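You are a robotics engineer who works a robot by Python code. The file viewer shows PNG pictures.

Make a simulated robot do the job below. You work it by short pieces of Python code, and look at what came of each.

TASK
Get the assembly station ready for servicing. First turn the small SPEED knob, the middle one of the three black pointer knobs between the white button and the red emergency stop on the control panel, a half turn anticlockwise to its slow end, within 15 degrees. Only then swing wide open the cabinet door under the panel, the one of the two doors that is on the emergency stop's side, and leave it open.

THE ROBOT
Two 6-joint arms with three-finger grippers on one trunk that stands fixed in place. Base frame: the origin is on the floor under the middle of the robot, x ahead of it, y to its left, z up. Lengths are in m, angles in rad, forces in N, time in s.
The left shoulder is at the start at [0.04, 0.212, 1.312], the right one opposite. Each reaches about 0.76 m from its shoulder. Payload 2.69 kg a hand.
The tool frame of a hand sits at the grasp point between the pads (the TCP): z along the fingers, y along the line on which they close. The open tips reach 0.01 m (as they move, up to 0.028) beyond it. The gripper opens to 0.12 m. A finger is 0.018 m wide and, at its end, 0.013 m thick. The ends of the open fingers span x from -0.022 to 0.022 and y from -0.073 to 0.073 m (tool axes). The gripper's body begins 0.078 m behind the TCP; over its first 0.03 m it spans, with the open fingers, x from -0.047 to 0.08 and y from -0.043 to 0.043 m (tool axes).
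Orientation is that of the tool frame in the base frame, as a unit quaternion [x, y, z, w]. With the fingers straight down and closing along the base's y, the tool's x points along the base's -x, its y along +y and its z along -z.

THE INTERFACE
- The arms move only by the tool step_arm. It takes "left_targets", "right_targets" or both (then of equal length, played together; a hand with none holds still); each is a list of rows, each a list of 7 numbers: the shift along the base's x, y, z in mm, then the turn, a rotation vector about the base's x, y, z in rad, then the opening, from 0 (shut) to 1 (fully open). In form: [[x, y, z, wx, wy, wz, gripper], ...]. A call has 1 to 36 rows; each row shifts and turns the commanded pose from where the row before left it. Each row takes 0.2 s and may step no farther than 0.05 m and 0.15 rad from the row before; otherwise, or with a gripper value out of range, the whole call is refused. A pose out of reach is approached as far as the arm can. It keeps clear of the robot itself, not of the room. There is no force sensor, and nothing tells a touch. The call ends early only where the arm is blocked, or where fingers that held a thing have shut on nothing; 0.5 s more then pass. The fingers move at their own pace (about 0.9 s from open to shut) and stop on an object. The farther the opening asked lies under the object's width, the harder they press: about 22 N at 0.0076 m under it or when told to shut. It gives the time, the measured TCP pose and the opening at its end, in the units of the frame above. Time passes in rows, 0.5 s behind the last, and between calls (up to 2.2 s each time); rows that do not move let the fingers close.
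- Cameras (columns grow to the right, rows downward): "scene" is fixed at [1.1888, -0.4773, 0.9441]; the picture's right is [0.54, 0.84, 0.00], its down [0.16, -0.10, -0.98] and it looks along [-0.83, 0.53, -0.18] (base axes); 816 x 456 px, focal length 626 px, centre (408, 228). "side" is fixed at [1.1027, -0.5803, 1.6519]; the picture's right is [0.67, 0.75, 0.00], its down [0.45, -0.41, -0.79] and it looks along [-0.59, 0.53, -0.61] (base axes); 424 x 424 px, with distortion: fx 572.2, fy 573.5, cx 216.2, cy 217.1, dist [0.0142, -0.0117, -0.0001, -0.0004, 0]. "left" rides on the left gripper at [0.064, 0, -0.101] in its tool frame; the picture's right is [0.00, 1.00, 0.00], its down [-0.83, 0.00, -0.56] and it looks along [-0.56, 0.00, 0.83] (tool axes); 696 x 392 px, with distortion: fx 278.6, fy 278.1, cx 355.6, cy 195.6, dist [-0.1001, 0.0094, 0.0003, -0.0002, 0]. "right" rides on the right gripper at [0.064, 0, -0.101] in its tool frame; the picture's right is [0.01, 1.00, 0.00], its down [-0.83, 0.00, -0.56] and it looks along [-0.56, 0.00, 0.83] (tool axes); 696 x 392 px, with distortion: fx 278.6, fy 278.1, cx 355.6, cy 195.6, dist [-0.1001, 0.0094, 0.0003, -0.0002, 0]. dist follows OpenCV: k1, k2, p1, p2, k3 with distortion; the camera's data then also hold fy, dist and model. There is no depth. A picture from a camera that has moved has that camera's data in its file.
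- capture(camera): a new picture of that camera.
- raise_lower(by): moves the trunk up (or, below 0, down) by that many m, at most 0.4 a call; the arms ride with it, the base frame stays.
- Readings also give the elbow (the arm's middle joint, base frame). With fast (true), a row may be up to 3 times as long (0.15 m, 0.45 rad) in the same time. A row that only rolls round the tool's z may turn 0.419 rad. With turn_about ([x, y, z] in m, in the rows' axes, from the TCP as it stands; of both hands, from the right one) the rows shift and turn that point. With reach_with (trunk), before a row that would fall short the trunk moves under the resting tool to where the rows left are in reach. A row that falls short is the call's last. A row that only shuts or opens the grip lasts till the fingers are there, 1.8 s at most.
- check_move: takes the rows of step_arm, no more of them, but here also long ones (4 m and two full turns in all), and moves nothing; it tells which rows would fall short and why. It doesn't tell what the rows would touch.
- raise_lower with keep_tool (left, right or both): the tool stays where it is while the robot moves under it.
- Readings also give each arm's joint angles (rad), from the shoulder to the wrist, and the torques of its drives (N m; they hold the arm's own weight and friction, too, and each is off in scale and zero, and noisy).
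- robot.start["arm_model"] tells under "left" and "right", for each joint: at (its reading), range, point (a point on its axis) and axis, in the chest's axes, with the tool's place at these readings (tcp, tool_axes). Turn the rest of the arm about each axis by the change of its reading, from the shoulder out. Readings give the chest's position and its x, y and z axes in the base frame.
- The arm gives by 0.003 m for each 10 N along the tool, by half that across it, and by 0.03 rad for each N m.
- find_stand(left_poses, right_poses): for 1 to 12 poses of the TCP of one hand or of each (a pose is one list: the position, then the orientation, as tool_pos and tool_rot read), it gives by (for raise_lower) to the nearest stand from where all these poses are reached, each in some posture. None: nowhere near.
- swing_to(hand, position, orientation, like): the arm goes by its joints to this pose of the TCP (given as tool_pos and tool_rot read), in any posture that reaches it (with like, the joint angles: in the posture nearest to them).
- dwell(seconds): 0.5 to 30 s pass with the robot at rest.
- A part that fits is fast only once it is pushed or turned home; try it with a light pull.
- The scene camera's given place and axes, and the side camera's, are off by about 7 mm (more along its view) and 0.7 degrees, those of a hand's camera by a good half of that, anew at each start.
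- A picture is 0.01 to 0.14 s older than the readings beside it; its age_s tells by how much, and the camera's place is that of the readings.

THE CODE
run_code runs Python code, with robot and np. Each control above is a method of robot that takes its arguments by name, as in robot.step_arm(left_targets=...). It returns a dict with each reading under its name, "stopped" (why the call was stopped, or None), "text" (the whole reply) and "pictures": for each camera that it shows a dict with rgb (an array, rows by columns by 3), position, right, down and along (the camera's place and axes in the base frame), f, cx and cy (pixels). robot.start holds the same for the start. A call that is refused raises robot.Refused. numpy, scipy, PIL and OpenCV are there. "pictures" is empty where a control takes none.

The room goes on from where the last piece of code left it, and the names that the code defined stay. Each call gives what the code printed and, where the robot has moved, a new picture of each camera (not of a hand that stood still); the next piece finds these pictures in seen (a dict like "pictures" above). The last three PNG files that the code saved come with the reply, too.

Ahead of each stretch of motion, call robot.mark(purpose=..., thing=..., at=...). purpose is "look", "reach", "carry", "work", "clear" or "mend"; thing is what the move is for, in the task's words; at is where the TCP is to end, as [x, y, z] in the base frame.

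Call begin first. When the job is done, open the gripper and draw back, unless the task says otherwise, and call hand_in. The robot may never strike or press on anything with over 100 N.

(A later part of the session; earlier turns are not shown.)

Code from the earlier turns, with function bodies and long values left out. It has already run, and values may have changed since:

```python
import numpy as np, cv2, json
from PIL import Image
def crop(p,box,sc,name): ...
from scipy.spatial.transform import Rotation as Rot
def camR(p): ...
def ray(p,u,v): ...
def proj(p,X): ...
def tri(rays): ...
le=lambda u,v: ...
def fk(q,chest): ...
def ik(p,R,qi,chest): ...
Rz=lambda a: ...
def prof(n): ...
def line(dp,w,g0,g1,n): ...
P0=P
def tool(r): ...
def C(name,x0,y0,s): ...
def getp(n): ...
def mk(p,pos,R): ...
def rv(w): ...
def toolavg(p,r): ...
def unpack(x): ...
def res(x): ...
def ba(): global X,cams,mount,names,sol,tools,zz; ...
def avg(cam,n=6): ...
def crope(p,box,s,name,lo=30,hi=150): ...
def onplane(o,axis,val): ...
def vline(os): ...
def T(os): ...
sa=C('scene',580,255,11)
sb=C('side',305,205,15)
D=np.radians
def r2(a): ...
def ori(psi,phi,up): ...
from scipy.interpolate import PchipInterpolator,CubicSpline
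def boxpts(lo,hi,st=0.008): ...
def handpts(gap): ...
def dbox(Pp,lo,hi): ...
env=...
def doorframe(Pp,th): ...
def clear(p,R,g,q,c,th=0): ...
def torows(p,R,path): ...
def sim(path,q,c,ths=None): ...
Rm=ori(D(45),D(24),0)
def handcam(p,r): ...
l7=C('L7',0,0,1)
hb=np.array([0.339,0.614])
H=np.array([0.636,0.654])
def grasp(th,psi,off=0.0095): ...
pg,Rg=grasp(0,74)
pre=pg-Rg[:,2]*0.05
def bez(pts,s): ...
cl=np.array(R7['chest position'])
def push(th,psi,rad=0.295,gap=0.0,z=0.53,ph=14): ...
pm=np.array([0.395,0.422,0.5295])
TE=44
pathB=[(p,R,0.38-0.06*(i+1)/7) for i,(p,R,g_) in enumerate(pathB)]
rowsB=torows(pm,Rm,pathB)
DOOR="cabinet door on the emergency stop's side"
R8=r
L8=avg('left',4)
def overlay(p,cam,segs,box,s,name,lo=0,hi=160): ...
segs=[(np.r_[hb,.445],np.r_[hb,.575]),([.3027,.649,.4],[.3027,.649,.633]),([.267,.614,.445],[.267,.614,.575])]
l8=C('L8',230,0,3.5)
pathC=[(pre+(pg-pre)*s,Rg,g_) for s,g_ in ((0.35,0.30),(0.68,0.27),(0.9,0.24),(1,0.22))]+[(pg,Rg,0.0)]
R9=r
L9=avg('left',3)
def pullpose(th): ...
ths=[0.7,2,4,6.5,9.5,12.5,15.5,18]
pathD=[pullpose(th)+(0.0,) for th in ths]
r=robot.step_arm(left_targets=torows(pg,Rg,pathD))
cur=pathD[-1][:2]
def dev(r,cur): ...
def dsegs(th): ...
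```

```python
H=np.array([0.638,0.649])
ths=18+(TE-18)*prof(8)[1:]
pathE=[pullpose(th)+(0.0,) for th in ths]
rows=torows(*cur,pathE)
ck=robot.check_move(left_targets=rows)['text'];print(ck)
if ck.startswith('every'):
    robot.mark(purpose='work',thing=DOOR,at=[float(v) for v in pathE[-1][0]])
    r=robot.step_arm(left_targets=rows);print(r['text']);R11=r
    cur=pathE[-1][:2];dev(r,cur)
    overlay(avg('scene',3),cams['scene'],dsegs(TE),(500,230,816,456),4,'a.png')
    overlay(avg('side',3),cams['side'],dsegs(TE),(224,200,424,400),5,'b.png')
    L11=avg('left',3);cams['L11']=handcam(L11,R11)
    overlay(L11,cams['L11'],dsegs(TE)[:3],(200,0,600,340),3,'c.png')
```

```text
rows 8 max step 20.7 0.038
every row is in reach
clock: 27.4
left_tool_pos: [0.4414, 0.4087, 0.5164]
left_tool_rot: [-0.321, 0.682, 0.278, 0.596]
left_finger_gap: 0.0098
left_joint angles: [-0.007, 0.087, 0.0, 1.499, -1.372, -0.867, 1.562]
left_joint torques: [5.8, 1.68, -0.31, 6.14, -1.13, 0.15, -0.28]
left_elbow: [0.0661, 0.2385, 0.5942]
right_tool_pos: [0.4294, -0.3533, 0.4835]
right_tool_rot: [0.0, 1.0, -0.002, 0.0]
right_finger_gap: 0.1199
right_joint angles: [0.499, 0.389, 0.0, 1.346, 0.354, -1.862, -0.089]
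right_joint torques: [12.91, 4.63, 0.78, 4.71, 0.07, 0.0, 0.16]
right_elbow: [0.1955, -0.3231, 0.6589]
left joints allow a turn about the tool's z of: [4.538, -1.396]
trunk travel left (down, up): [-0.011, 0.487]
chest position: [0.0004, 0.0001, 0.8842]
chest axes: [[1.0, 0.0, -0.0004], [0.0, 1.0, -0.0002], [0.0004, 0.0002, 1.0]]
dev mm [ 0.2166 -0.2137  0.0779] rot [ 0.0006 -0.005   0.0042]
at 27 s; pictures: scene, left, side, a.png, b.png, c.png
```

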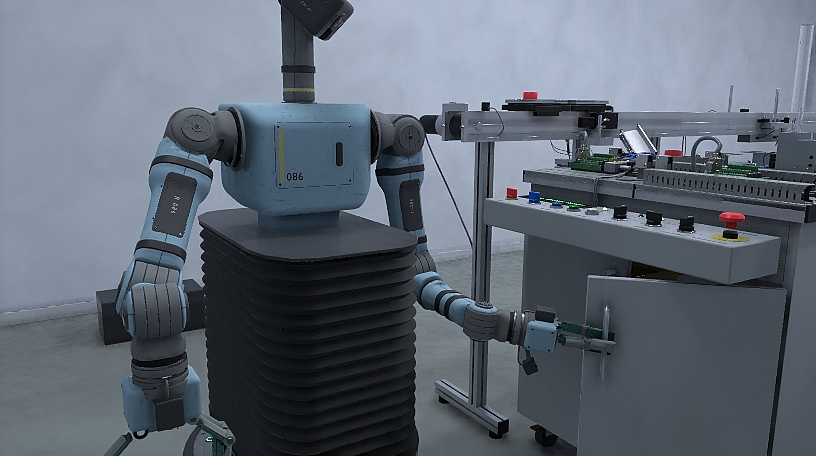

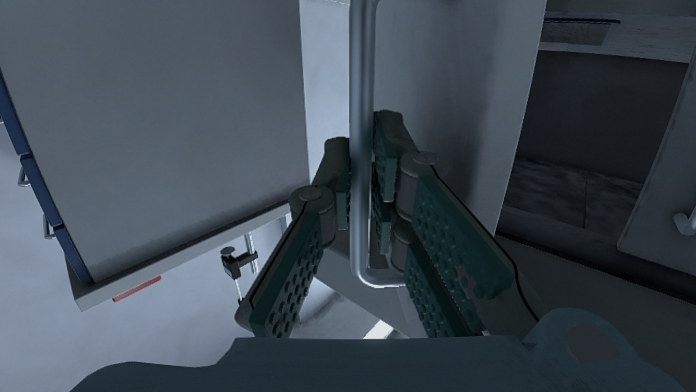

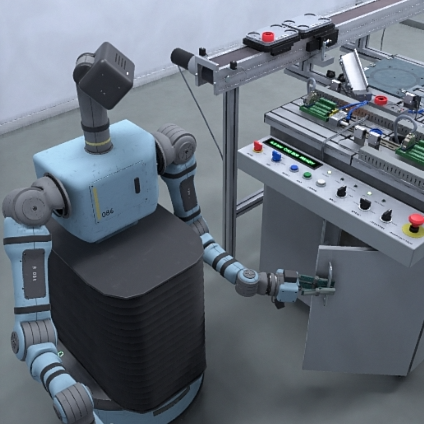

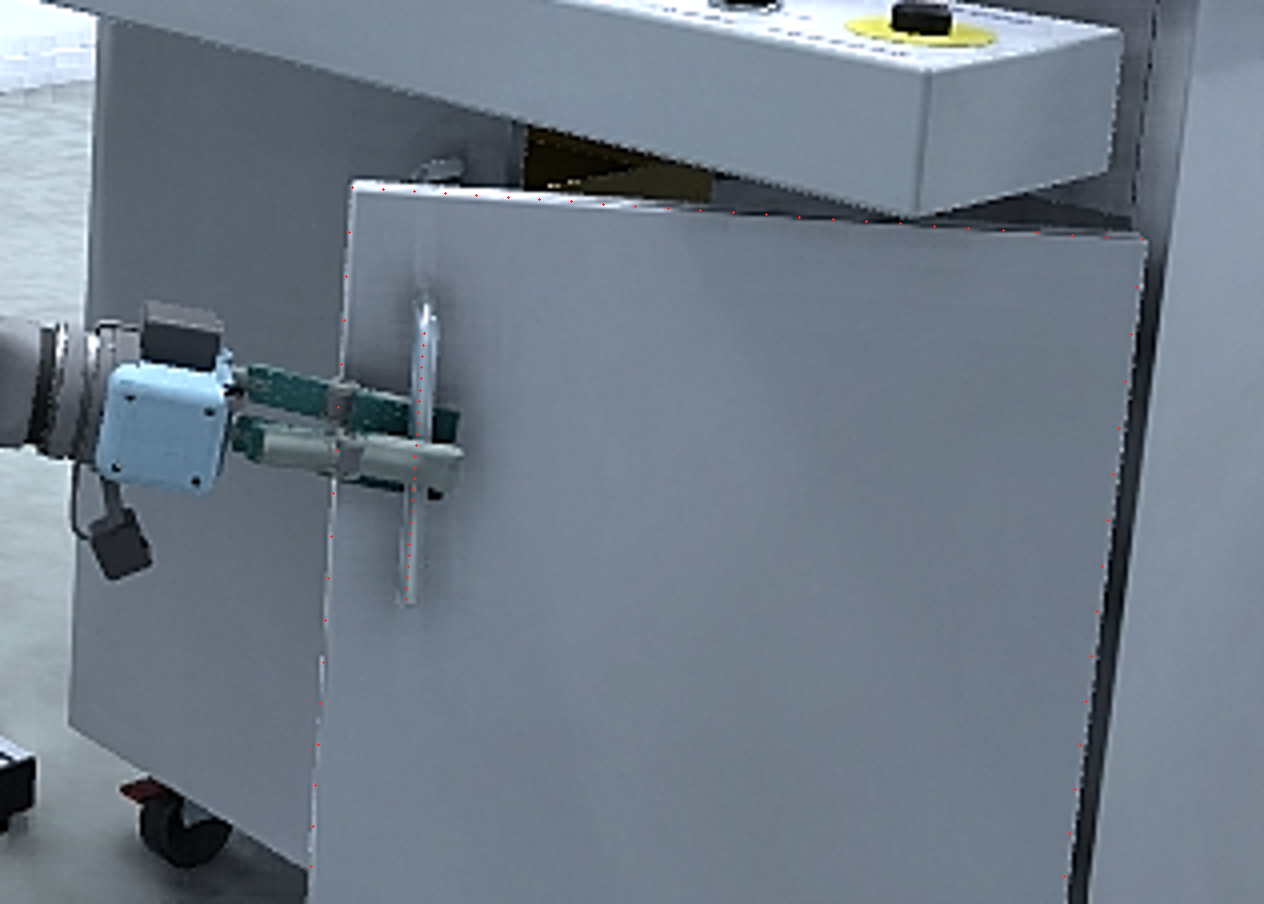

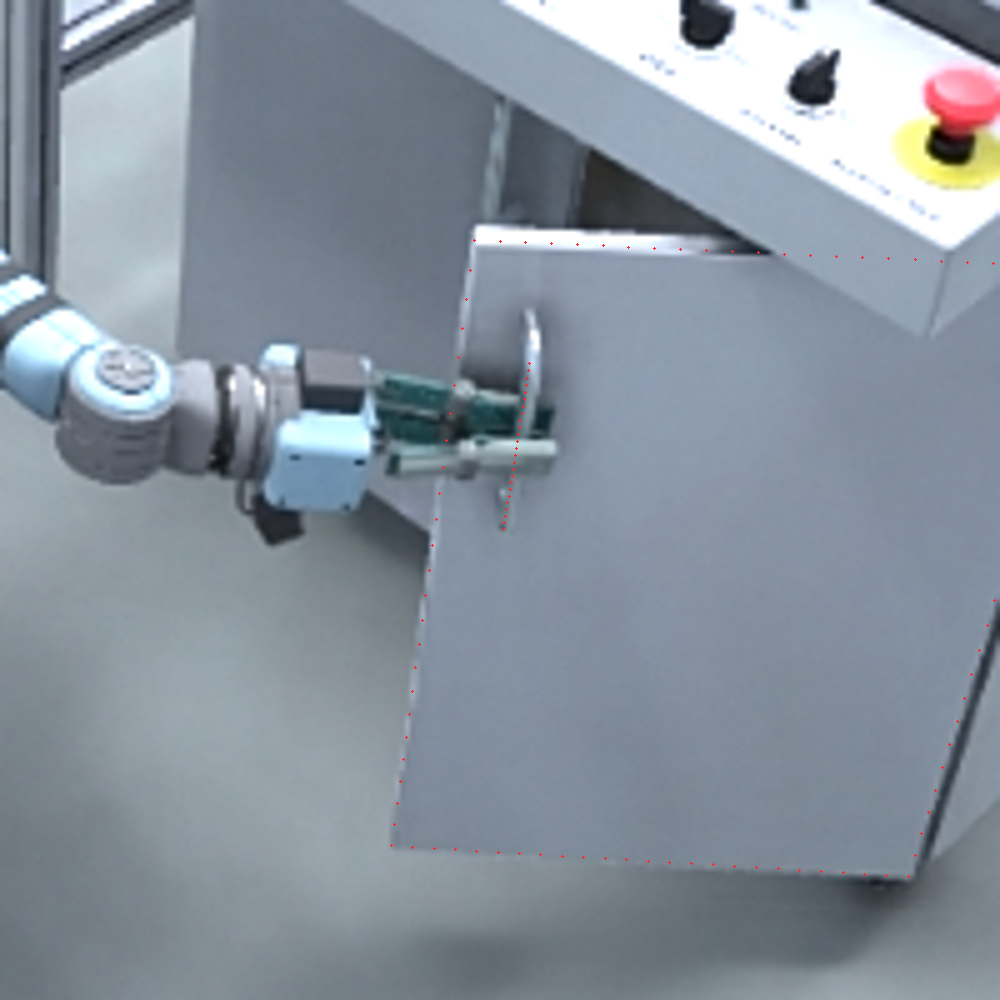

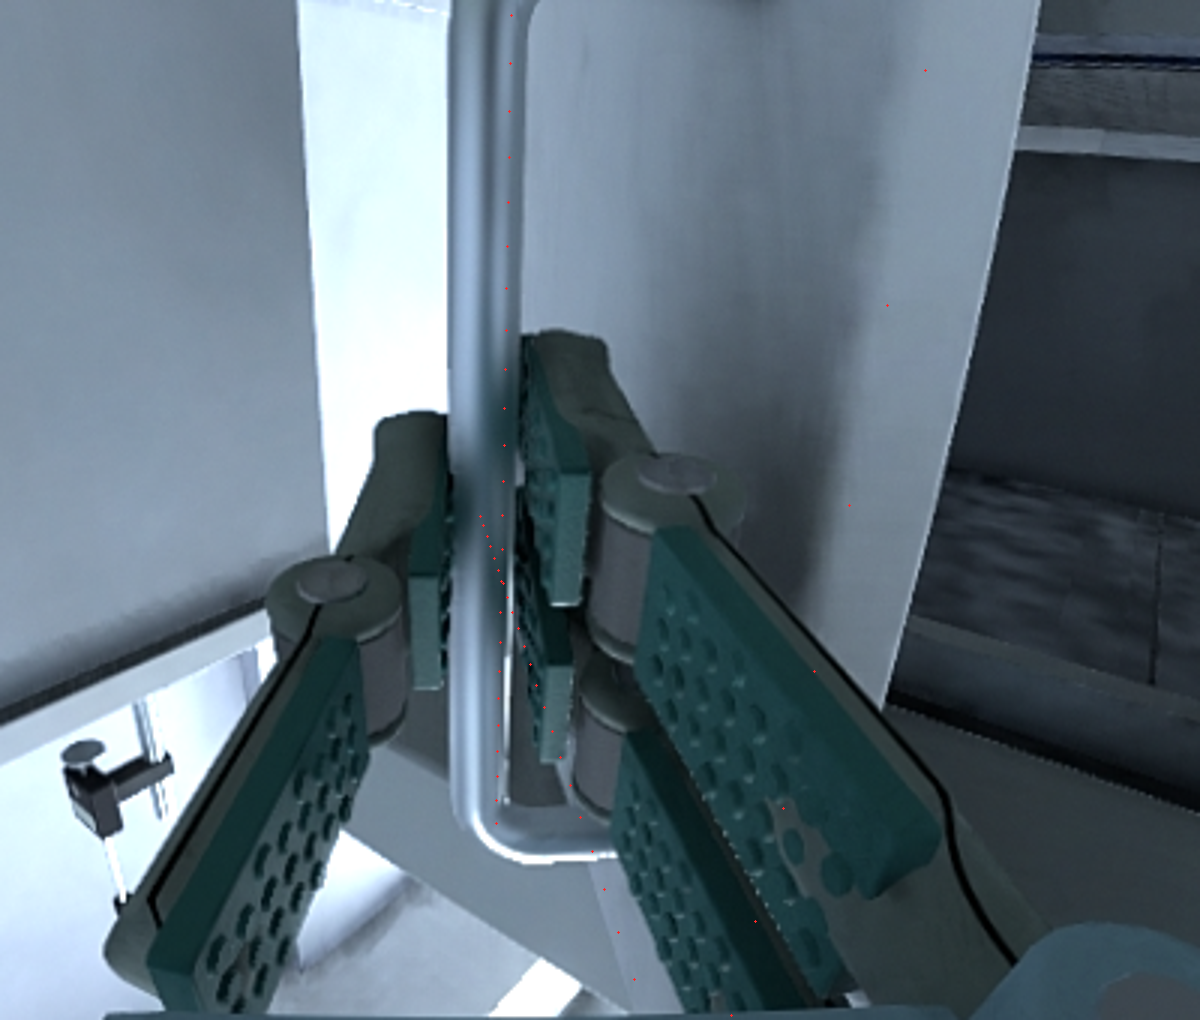

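```python
def tipose(th,rad,n,psi,z,ph):
    R=ori(D(psi),D(ph),0);tip=np.r_[H+r2(D(th))@np.array([-rad,n]),z];return tip-R[:,2]*0.028,R
def clear(p,R,g,q,c,th=0):
    f,b=handpts(g*.12);f=f@R.T+p;b=b@R.T+p;pp=fk(q,c)[2]
    arm=np.vstack([np.linspace(pp[1],pp[3],12),np.linspace(pp[3],pp[5],12),np.linspace(pp[5],pp[6],3)])
    out={}
    for n,(lo,hi) in env.items(): out[n]=min(dbox(f,lo,hi).min(),dbox(b,lo,hi).min(),dbox(arm,lo,hi).min()-.055)
    lo,hi=[.303,.649,.11],[.639,.668,.635]
    out['doorF']=dbox(doorframe(f,th),lo,hi).min();out['doorB']=min(dbox(doorframe(b,th),lo,hi).min(),dbox(doorframe(arm,th),lo,hi).min()-.055)
    out['bar']=np.linalg.norm(doorframe(f,th)[:,:2]-[.3385,.6155],axis=1).min()-.005
    return {k:round(float(v)*1000) for k,v in out.items() if v<0.04}
TH=44.3
tip0=cur[0]+cur[1][:,2]*0.028;dn=(tip0[:2]-H)@r2(D(TH));print(dn,tip0[2])
k0=np.array([TH,-dn[0],dn[1],50,tip0[2],8]);k1=np.array([TH,0.352,-0.030,39,0.516,10])
pathF=[(cur[0],cur[1],0.17)]+[tipose(*(k0+(k1-k0)*s))+(0.17,) for s in prof(4)[1:]]
K=PchipInterpolator([0,2,3.5,6],[k1,[TH,0.358,0.012,33,0.519,11],[TH,0.345,0.046,29,0.521,12],[TH,0.305,0.046,25,0.523,13]])
pathG=[tipose(*K(s))+(0.17,) for s in range(1,7)]
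q=sim(pathF+pathG,np.array(R11['left_joint angles']),cl,[D(TH)]*20)
ck=robot.check_move(left_targets=torows(*cur,pathF+pathG))['text'];print(ck)
if ck.startswith('every'):
    robot.mark(purpose='clear',thing=DOOR,at=[float(v) for v in pathF[-1][0]])
    r=robot.step_arm(left_targets=torows(*cur,pathF));print(r['text']);R12=r
    cur=pathF[-1][:2];dev(r,cur)
    overlay(avg('side',3),cams['side'],dsegs(TH),(224,200,424,400),5,'b.png')
```

```text
[-0.2809 -0.0316] 0.5124252976322388
0 [0.441 0.409 0.516] [-0.01  0.09  0.    1.52 -1.36 -0.87  1.54] 0.0 [0.06 0.24 0.59] {'doorF': 3, 'bar': 5}
1 [0.43  0.4   0.517] [-0.08  0.08  0.    1.59 -1.34 -0.84  1.51] 0.0 [0.05 0.24 0.59] {'doorF': 3, 'bar': 3}
2 [0.413 0.387 0.519] [-0.16  0.08  0.    1.69 -1.31 -0.79  1.47] 0.0 [0.02 0.23 0.59] {'doorF': 2, 'bar': 12}
3 [0.397 0.373 0.52 ] [-0.25  0.07  0.    1.78 -1.3  -0.74  1.44] 0.0 [-0.    0.23  0.59] {'doorF': 7, 'bar': 31}
4 [0.386 0.364 0.521] [-0.31  0.06  0.    1.84 -1.29 -0.71  1.42] 0.0 [-0.02  0.23  0.6 ] {'doorF': 13}
5 [0.367 0.377 0.523] [-0.4   0.16  0.    1.91 -1.22 -0.68  1.45] 0.0 [-0.05  0.26  0.61] {'doorF': 15}
6 [0.35  0.393 0.524] [-0.48  0.28  0.    1.95 -1.16 -0.67  1.51] 0.0 [-0.06  0.29  0.62] {'doorF': 17}
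7 [0.336 0.419 0.526] [-0.57  0.45  0.    1.96 -1.12 -0.68  1.65] 0.0 [-0.08  0.34  0.65] {'doorF': 19}
8 [0.339 0.432 0.527] [-0.58  0.54  0.    1.94 -1.09 -0.67  1.71] 0.0 [-0.07  0.36  0.66] {'doorF': 10}
9 [0.35  0.444 0.529] [-0.57  0.61  0.    1.91 -1.05 -0.64  1.74] 0.0 [-0.06  0.38  0.67] {'doorF': 4}
10 [0.363 0.457 0.529] [-0.53  0.66  0.    1.86 -1.01 -0.6   1.76] 0.0 [-0.05  0.39  0.67] {'doorF': 4}
rows 11 max step 29.9 0.058
every row is in reach
rows 5 max step 21.2 0.058
clock: 29.1
left_tool_pos: [0.3859, 0.3646, 0.521]
left_tool_rot: [-0.257, 0.723, 0.215, 0.604]
left_finger_gap: 0.02
left_joint angles: [-0.304, 0.061, 0.0, 1.834, -1.288, -0.707, 1.424]
left_joint torques: [2.67, 0.8, -0.49, 6.08, -0.99, 0.17, 0.04]
left_elbow: [-0.0204, 0.2302, 0.5962]
right_tool_pos: [0.4293, -0.3533, 0.4836]
right_tool_rot: [0.0, 1.0, -0.001, 0.0]
right_finger_gap: 0.1199
right_joint angles: [0.501, 0.389, 0.0, 1.346, 0.354, -1.862, -0.089]
right_joint torques: [12.33, 5.0, 0.83, 5.02, 0.06, 0.04, 0.17]
right_elbow: [0.1933, -0.3241, 0.6596]
left joints allow a turn about the tool's z of: [4.363, -1.571]
trunk travel left (down, up): [-0.011, 0.487]
chest position: [0.0003, -0.0001, 0.8842]
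chest axes: [[1.0, 0.0, -0.0002], [0.0, 1.0, 0.0], [0.0002, 0.0, 1.0]]
dev mm [0.3009 0.2662 0.1379] rot [-0.0023  0.0035  0.0028]
at 29 s; pictures: scene, left, side, b.png
```

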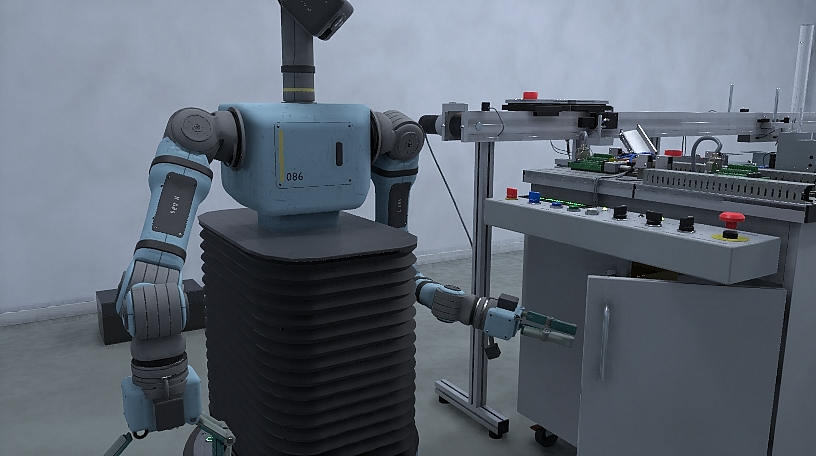

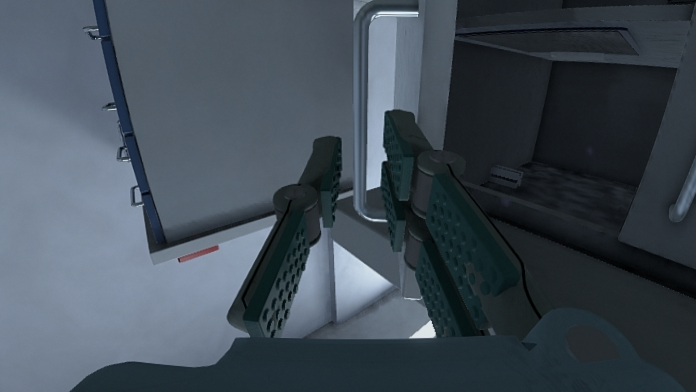

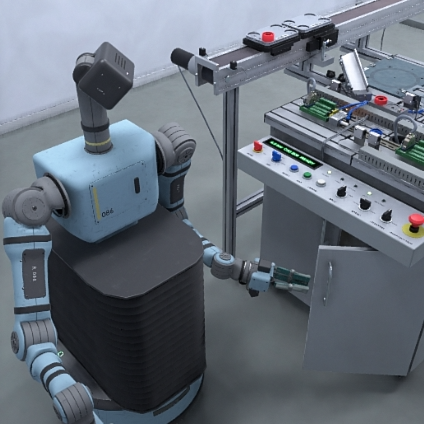

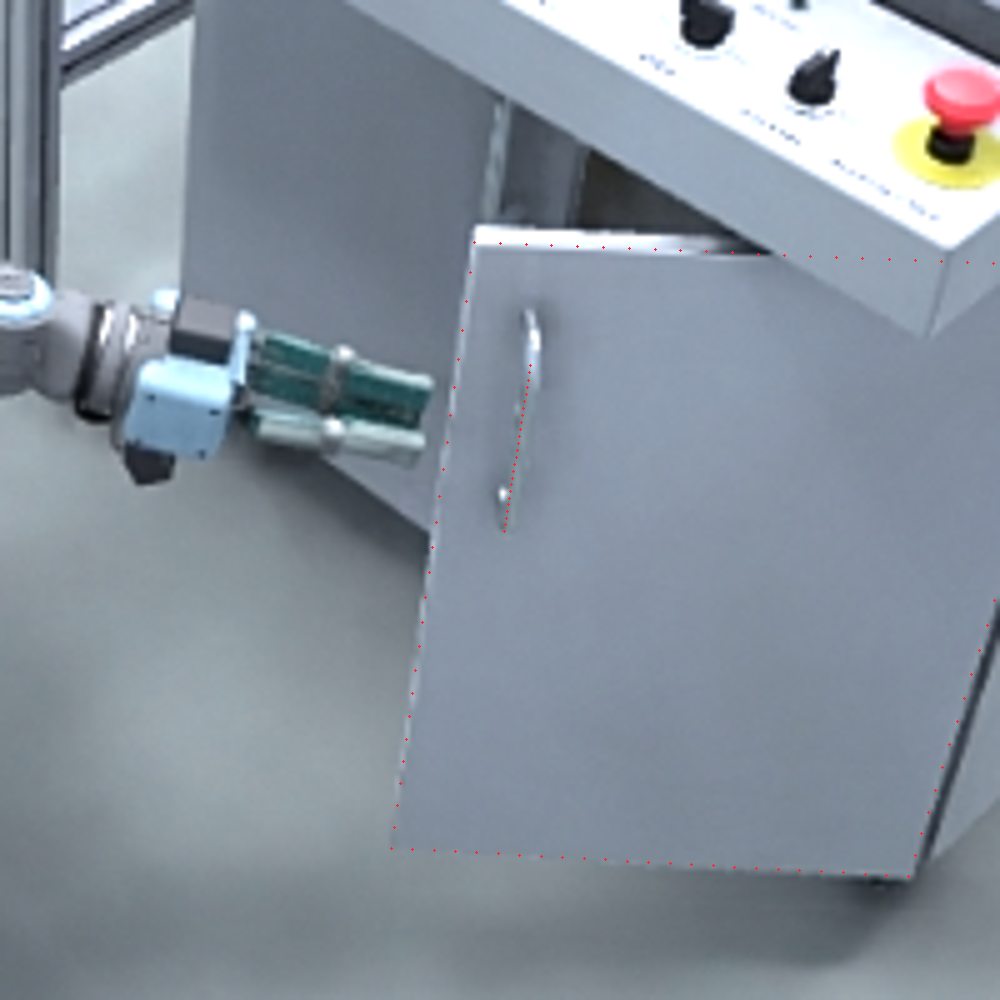

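```python
def pushpose(th,psi,rad=0.305,z=0.523,ph=13,gap=0.0):
    p,R=tipose(th,rad,0.018,psi,z,ph);tip=p+R[:,2]*0.028
    n=np.r_[r2(D(th))@[0,1.],0];f=handpts(0.02)[0];f=f[f[:,2]>0.004]@R.T+p
    return p+n*(gap-((f-tip)@n).min()),R
ths=[45,47.5,51,55,59.5,64,68.5,73,77,80.5,83,85,86]
pathH=[pushpose(th,25-4*(th-44)/42)+(0.17,) for th in ths]
q=sim(pathH,q,cl,D(ths))
ck=robot.check_move(left_targets=torows(*cur,pathG+pathH+[pushpose(100,21)+(.17,)]))['text'];print(ck)
if ck.startswith('every'):
    robot.mark(purpose='reach',thing=DOOR,at=[float(v) for v in pathG[-1][0]])
    r=robot.step_arm(left_targets=torows(*cur,pathG));cur=pathG[-1][:2];dev(r,cur);print(r['stopped'],r['left_joint torques'])
    if r['stopped'] is None:
        robot.mark(purpose='work',thing=DOOR,at=[float(v) for v in pathH[-1][0]])
        r=robot.step_arm(left_targets=torows(*cur,pathH));print(r['text']);R13=r
        cur=pathH[-1][:2];dev(r,cur)
    overlay(avg('side',3),cams['side'],dsegs(86),(224,200,424,424),5,'b.png')
    overlay(avg('scene',3),cams['scene'],dsegs(86),(500,230,816,456),4,'a.png')
```

```text
0 [0.369 0.45  0.529] [-0.51  0.63  0.    1.87 -0.98 -0.6   1.7 ] 0.0 [-0.05  0.39  0.66] {'doorF': -1}
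1 [0.378 0.44  0.529] [-0.47  0.59  0.    1.87 -0.95 -0.58  1.62] 0.0 [-0.04  0.37  0.65] {'doorF': -1}
2 [0.391 0.426 0.529] [-0.42  0.53  0.    1.87 -0.91 -0.57  1.51] 0.0 [-0.04  0.36  0.64] {'doorF': -1}
3 [0.406 0.41  0.529] [-0.36  0.46  0.    1.86 -0.86 -0.55  1.38] 0.0 [-0.02  0.34  0.63] {'doorF': -1}
4 [0.426 0.395 0.529] [-0.28  0.38  0.    1.83 -0.82 -0.53  1.26] 0.0 [-0.01  0.32  0.61] {'doorF': -1}
5 [0.446 0.38  0.529] [-0.21  0.32  0.    1.79 -0.79 -0.52  1.16] 0.0 [0.01 0.3  0.61] {'doorF': -1}
6 [0.468 0.368 0.529] [-0.13  0.26  0.    1.74 -0.77 -0.5   1.07] 0.0 [0.03 0.29 0.6 ] {'doorF': -1}
7 [0.491 0.357 0.529] [-0.06  0.22  0.    1.67 -0.76 -0.49  1.02] 0.0 [0.05 0.27 0.6 ] {'doorF': -1}
8 [0.512 0.349 0.529] [ 0.02  0.18  0.    1.6  -0.76 -0.47  0.98] 0.0 [0.07 0.27 0.6 ] {'doorF': -1}
9 [0.531 0.343 0.529] [ 0.08  0.16  0.    1.53 -0.77 -0.45  0.97] 0.0 [0.09 0.26 0.6 ] {'doorF': -1}
10 [0.545 0.34  0.529] [ 0.13  0.15  0.    1.47 -0.79 -0.44  0.97] 0.0 [0.11 0.25 0.6 ] {'doorF': -1}
11 [0.556 0.338 0.529] [ 0.17  0.14  0.    1.42 -0.8  -0.42  0.98] 0.0 [0.12 0.25 0.6 ] {'doorF': -1}
12 [0.562 0.337 0.529] [ 0.19  0.13  0.    1.4  -0.81 -0.42  0.98] 0.0 [0.12 0.25 0.6 ] {'doorF': -1}
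rows 20 max step 79.8 0.055
every row is in reach
rows 6 max step 29.9 0.055
dev mm [ 0.7396 -0.5752  0.2014] rot [-0.0027 -0.0023  0.0019]
None [1.1, 5.89, -0.4, 4.89, -0.71, -0.4, -0.03]
rows 13 max step 25.3 0.007
clock: 33.7
left_tool_pos: [0.562, 0.3375, 0.5292]
left_tool_rot: [-0.144, 0.769, 0.116, 0.612]
left_finger_gap: 0.02
left_joint angles: [0.19, 0.131, 0.0, 1.386, -0.84, -0.415, 1.004]
left_joint torques: [8.83, 1.83, -0.43, 6.54, -0.42, 0.68, -0.04]
left_elbow: [0.1227, 0.25, 0.6059]
right_tool_pos: [0.4293, -0.3534, 0.4836]
right_tool_rot: [0.0, 1.0, -0.001, 0.0]
right_finger_gap: 0.1199
right_joint angles: [0.501, 0.389, 0.0, 1.346, 0.354, -1.862, -0.089]
right_joint torques: [12.98, 4.71, 0.78, 4.83, 0.05, 0.01, 0.16]
right_elbow: [0.1935, -0.3243, 0.6607]
left joints allow a turn about the tool's z of: [4.014, -1.92]
trunk travel left (down, up): [-0.011, 0.487]
chest position: [0.0003, -0.0001, 0.8842]
chest axes: [[1.0, 0.0, -0.0002], [0.0, 1.0, 0.0], [0.0002, 0.0, 1.0]]
dev mm [ 0.2291  0.4725 -0.0986] rot [ 0.0023 -0.0001  0.0054]
at 34 s; pictures: scene, left, side, b.png, a.png
```

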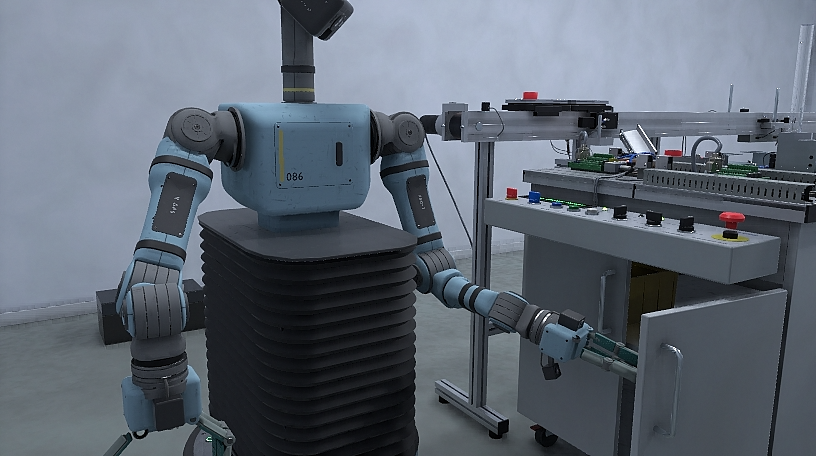

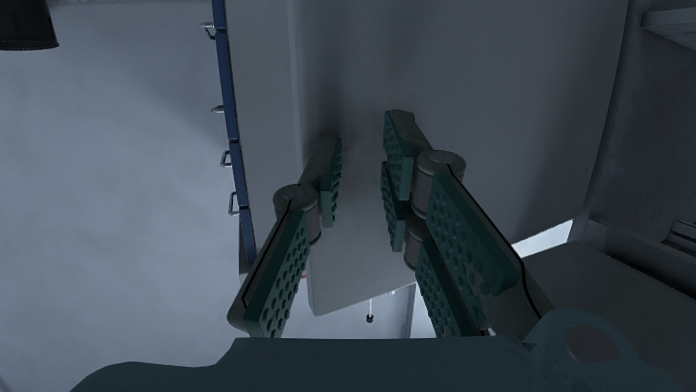

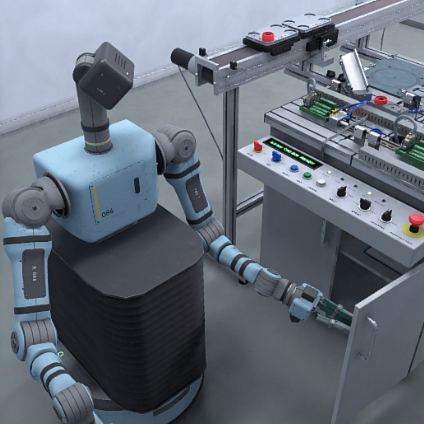

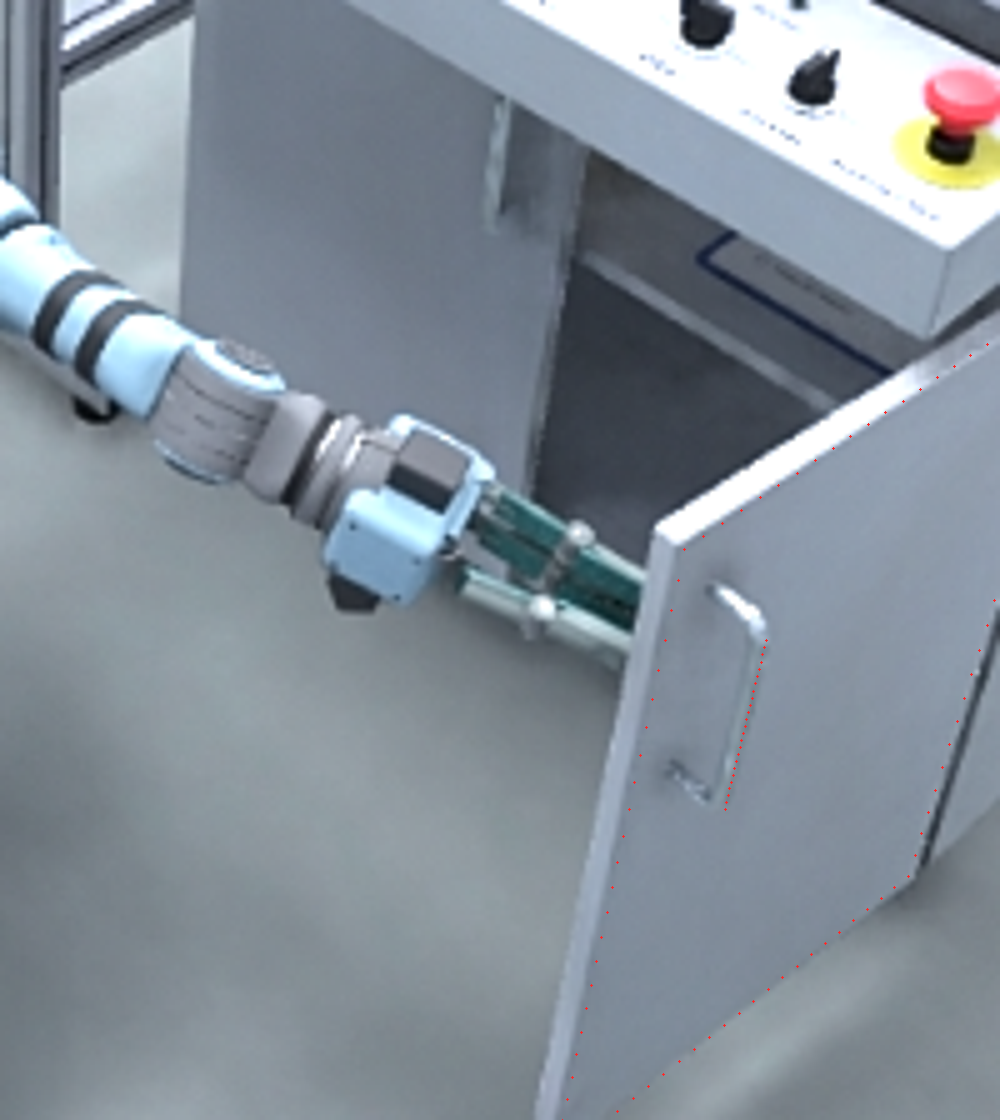

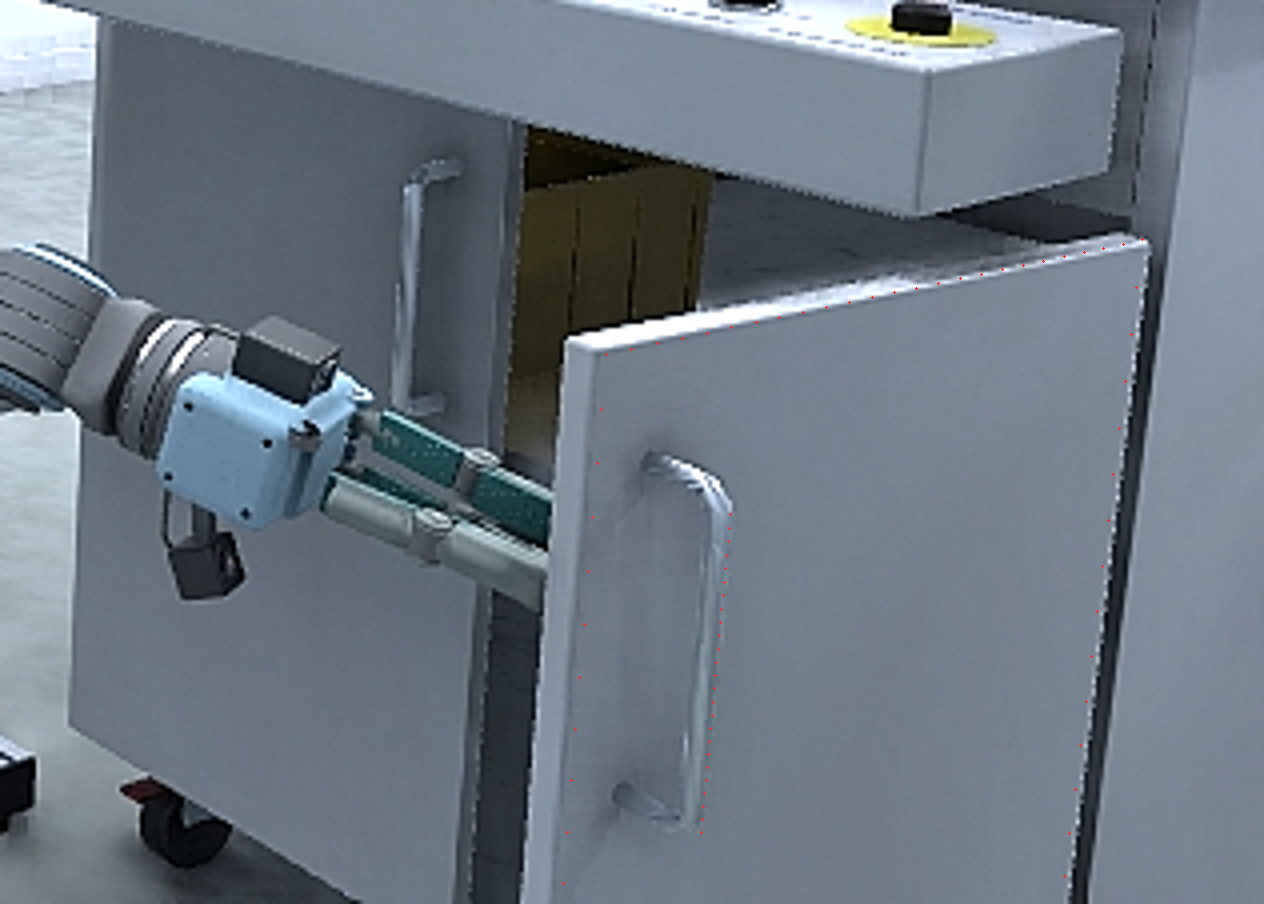

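```python
last=86
robot.mark(purpose='work',thing=DOOR,at=[float(v) for v in pushpose(101,21)[0]])
for tgt_ in (92.3,97.2,101):
    path=[pushpose(th,21)+(0.17,) for th in np.linspace(last,tgt_,4)[1:]]
    r=robot.step_arm(left_targets=torows(*cur,path));cur=path[-1][:2];last=tgt_
    dev(r,cur);print(tgt_,r['stopped'],r['left_joint torques'],r['chest position'])
    if r['stopped'] or (np.array(r['left_tool_pos'])-cur[0])[0]<-0.0028: break
R14=r
def doorangle(u,v): 
    Pp=onplane(('side',u,v,1),2,0.633);d=H-Pp[:2];return np.degrees(np.arctan2(d[1],d[0])),np.linalg.norm(d)
overlay(avg('side',3),cams['side'],dsegs(last-1),(224,200,424,424),5,'b.png')
overlay(avg('scene',3),cams['scene'],dsegs(last-1),(500,230,816,456),4,'a.png')
```

```text
rows 3 max step 12.0 0.0
dev mm [ 0.0999  0.3267 -1.0986] rot [ 0.0011 -0.0019  0.004 ]
92.3 None [10.61, 2.01, -0.5, 6.17, -0.4, 0.7, -0.06] [0.0002, -0.0001, 0.8842]
rows 3 max step 9.3 0.0
dev mm [-0.6047 -0.7379 -0.3986] rot [ 0.0023 -0.0017  0.0024]
97.2 None [11.26, 1.11, -0.51, 6.18, -0.46, 0.43, 0.01] [0.0003, -0.0001, 0.8842]
rows 3 max step 7.3 0.0
dev mm [-0.9795 -0.3495 -0.6986] rot [ 0.0026 -0.0016  0.0052]
101 None [12.85, 1.16, -0.3, 6.0, -0.48, 0.11, 0.03] [0.0003, -0.0001, 0.8842]
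at 37 s; pictures: scene, left, side, b.png, a.png
```

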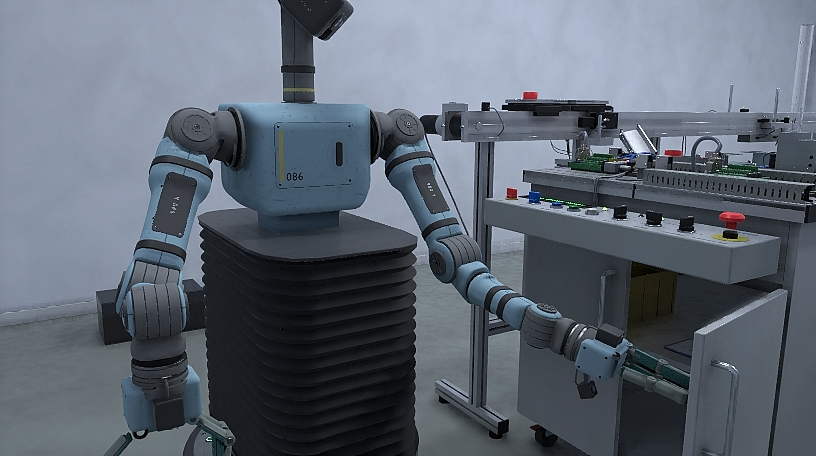

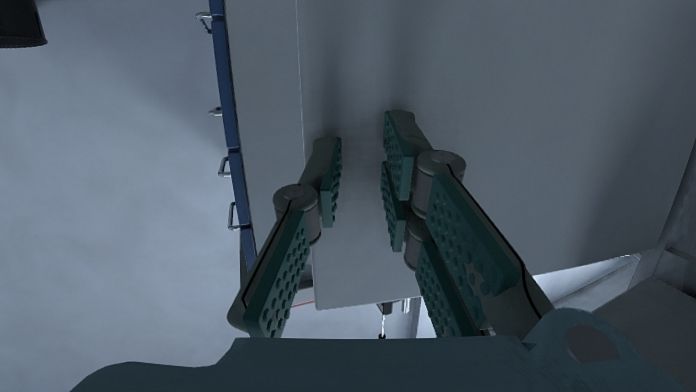

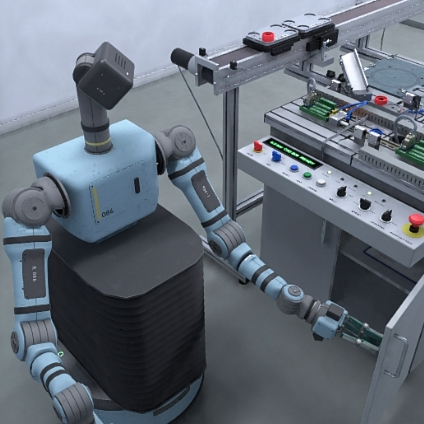

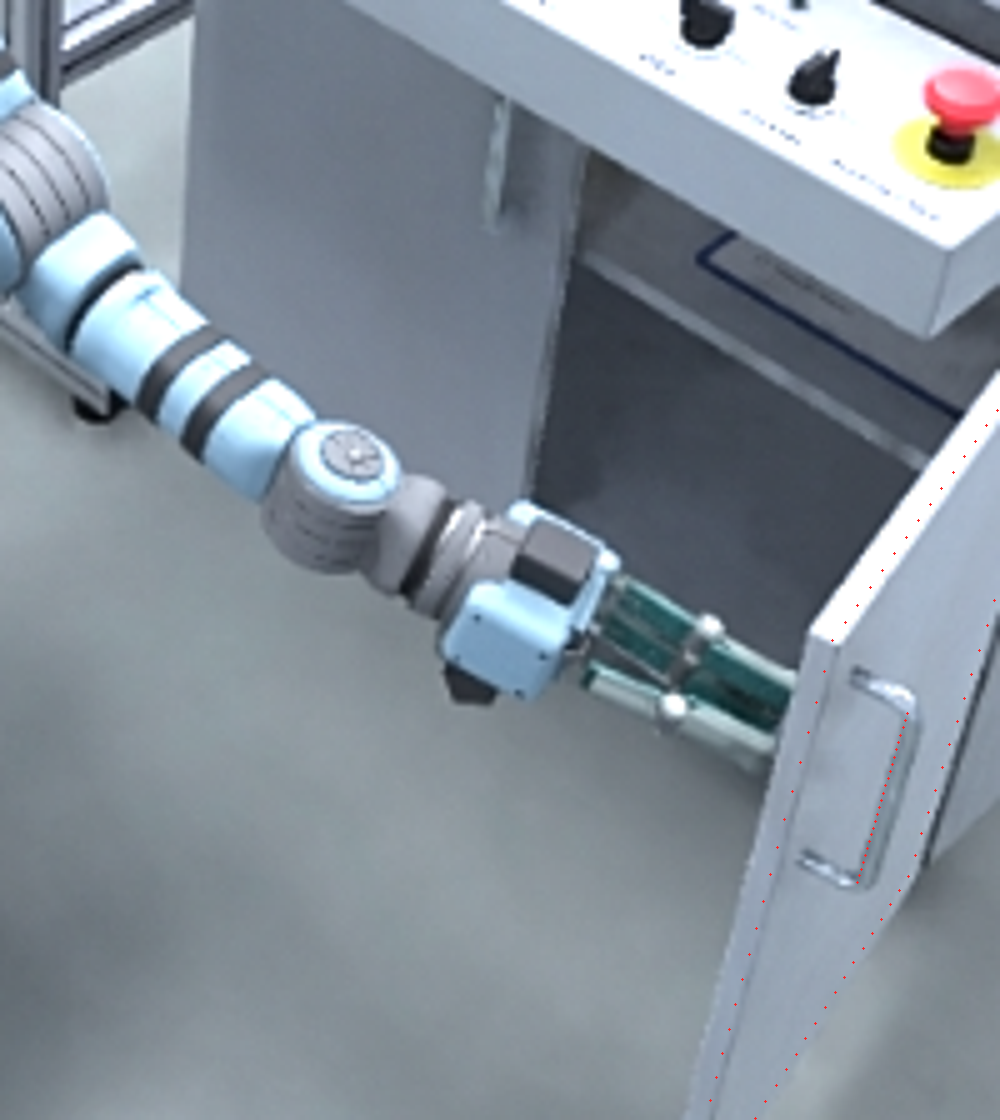

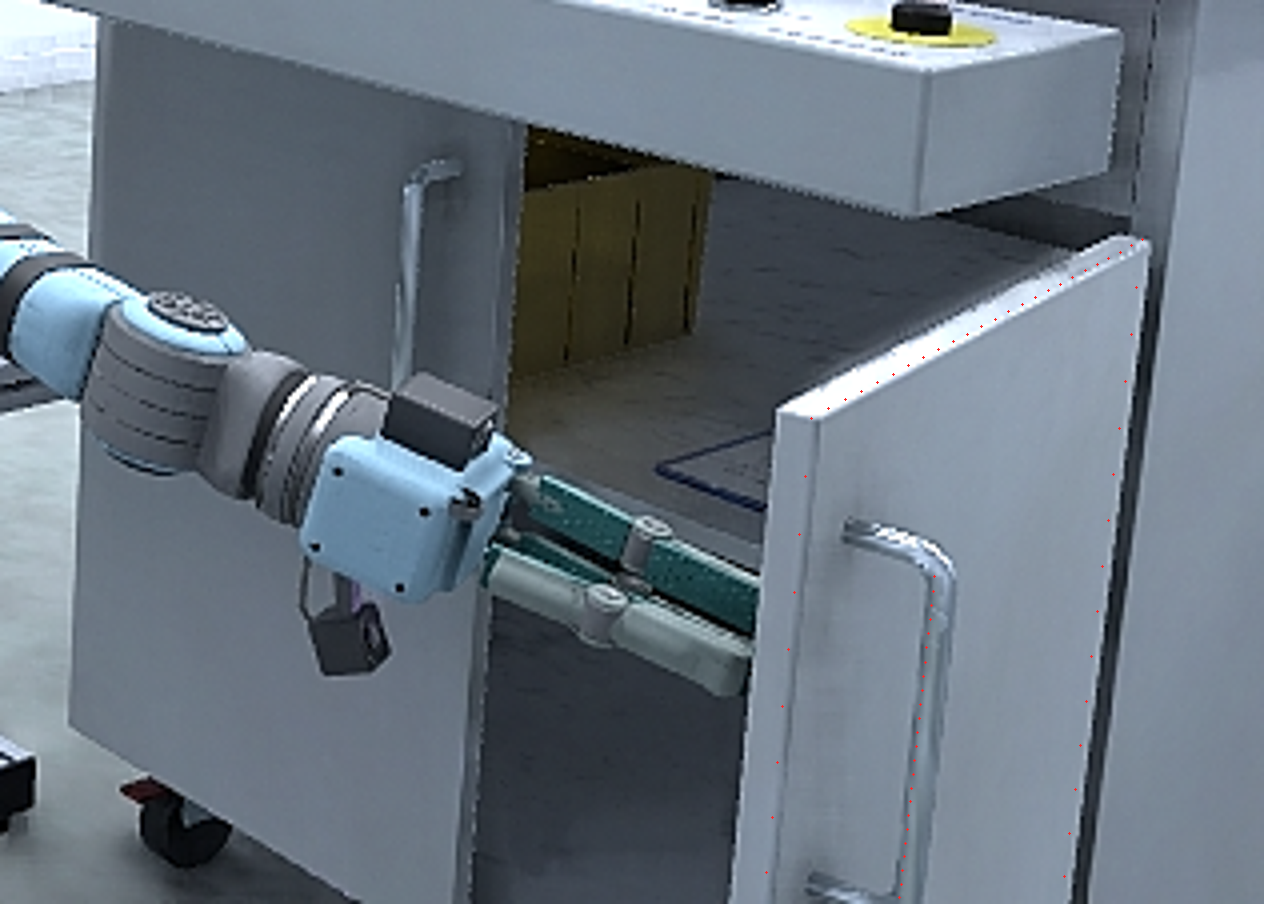

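```python
end=np.array([0.49,0.315,0.545])
rows=line(end-cur[0],[0,0,-0.1],0.17,1.0,6)
ck=robot.check_move(left_targets=rows)['text'];print(ck)
if ck.startswith('every'):
    robot.mark(purpose='clear',thing=DOOR,at=[float(v) for v in end])
    r=robot.step_arm(left_targets=rows);print(r['text'])
Fs=avg('scene',3);Fi=avg('side',3)
overlay(Fi,cams['side'],dsegs(100),(224,200,424,424),4,'b.png')
a=np.vstack([np.asarray(P0['scene']['rgb'])[175:255,490:790],Fs['rgb'][175:255,490:790]]);crop({'rgb':a},(0,0,300,160),4.5,'a.png')
a=np.hstack([np.asarray(P0['side']['rgb'])[125:245,245:424],Fi['rgb'][125:245,245:424]]);crop({'rgb':a},(0,0,358,120),4.5,'c.png')
```

```text
every row is in reach
clock: 38.7
left_tool_pos: [0.4902, 0.315, 0.5457]
left_tool_rot: [-0.105, 0.776, 0.084, 0.617]
left_finger_gap: 0.1201
left_joint angles: [-0.089, 0.171, 0.0, 1.778, -0.557, -0.459, 0.745]
left_joint torques: [6.13, 1.79, -0.43, 6.22, -0.44, 1.07, -0.05]
left_elbow: [0.0429, 0.2615, 0.5938]
right_tool_pos: [0.4293, -0.3534, 0.4836]
right_tool_rot: [0.0, 1.0, -0.001, 0.0]
right_finger_gap: 0.1199
right_joint angles: [0.501, 0.389, 0.0, 1.346, 0.354, -1.862, -0.089]
right_joint torques: [12.31, 4.45, 0.93, 5.0, 0.03, 0.03, 0.17]
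right_elbow: [0.1958, -0.3223, 0.6619]
left joints allow a turn about the tool's z of: [3.665, -2.269]
trunk travel left (down, up): [-0.011, 0.487]
chest position: [0.0003, -0.0001, 0.8842]
chest axes: [[1.0, 0.0, -0.0002], [0.0, 1.0, 0.0001], [0.0002, -0.0001, 1.0]]
at 39 s; pictures: scene, left, side, b.png, a.png, c.png
```

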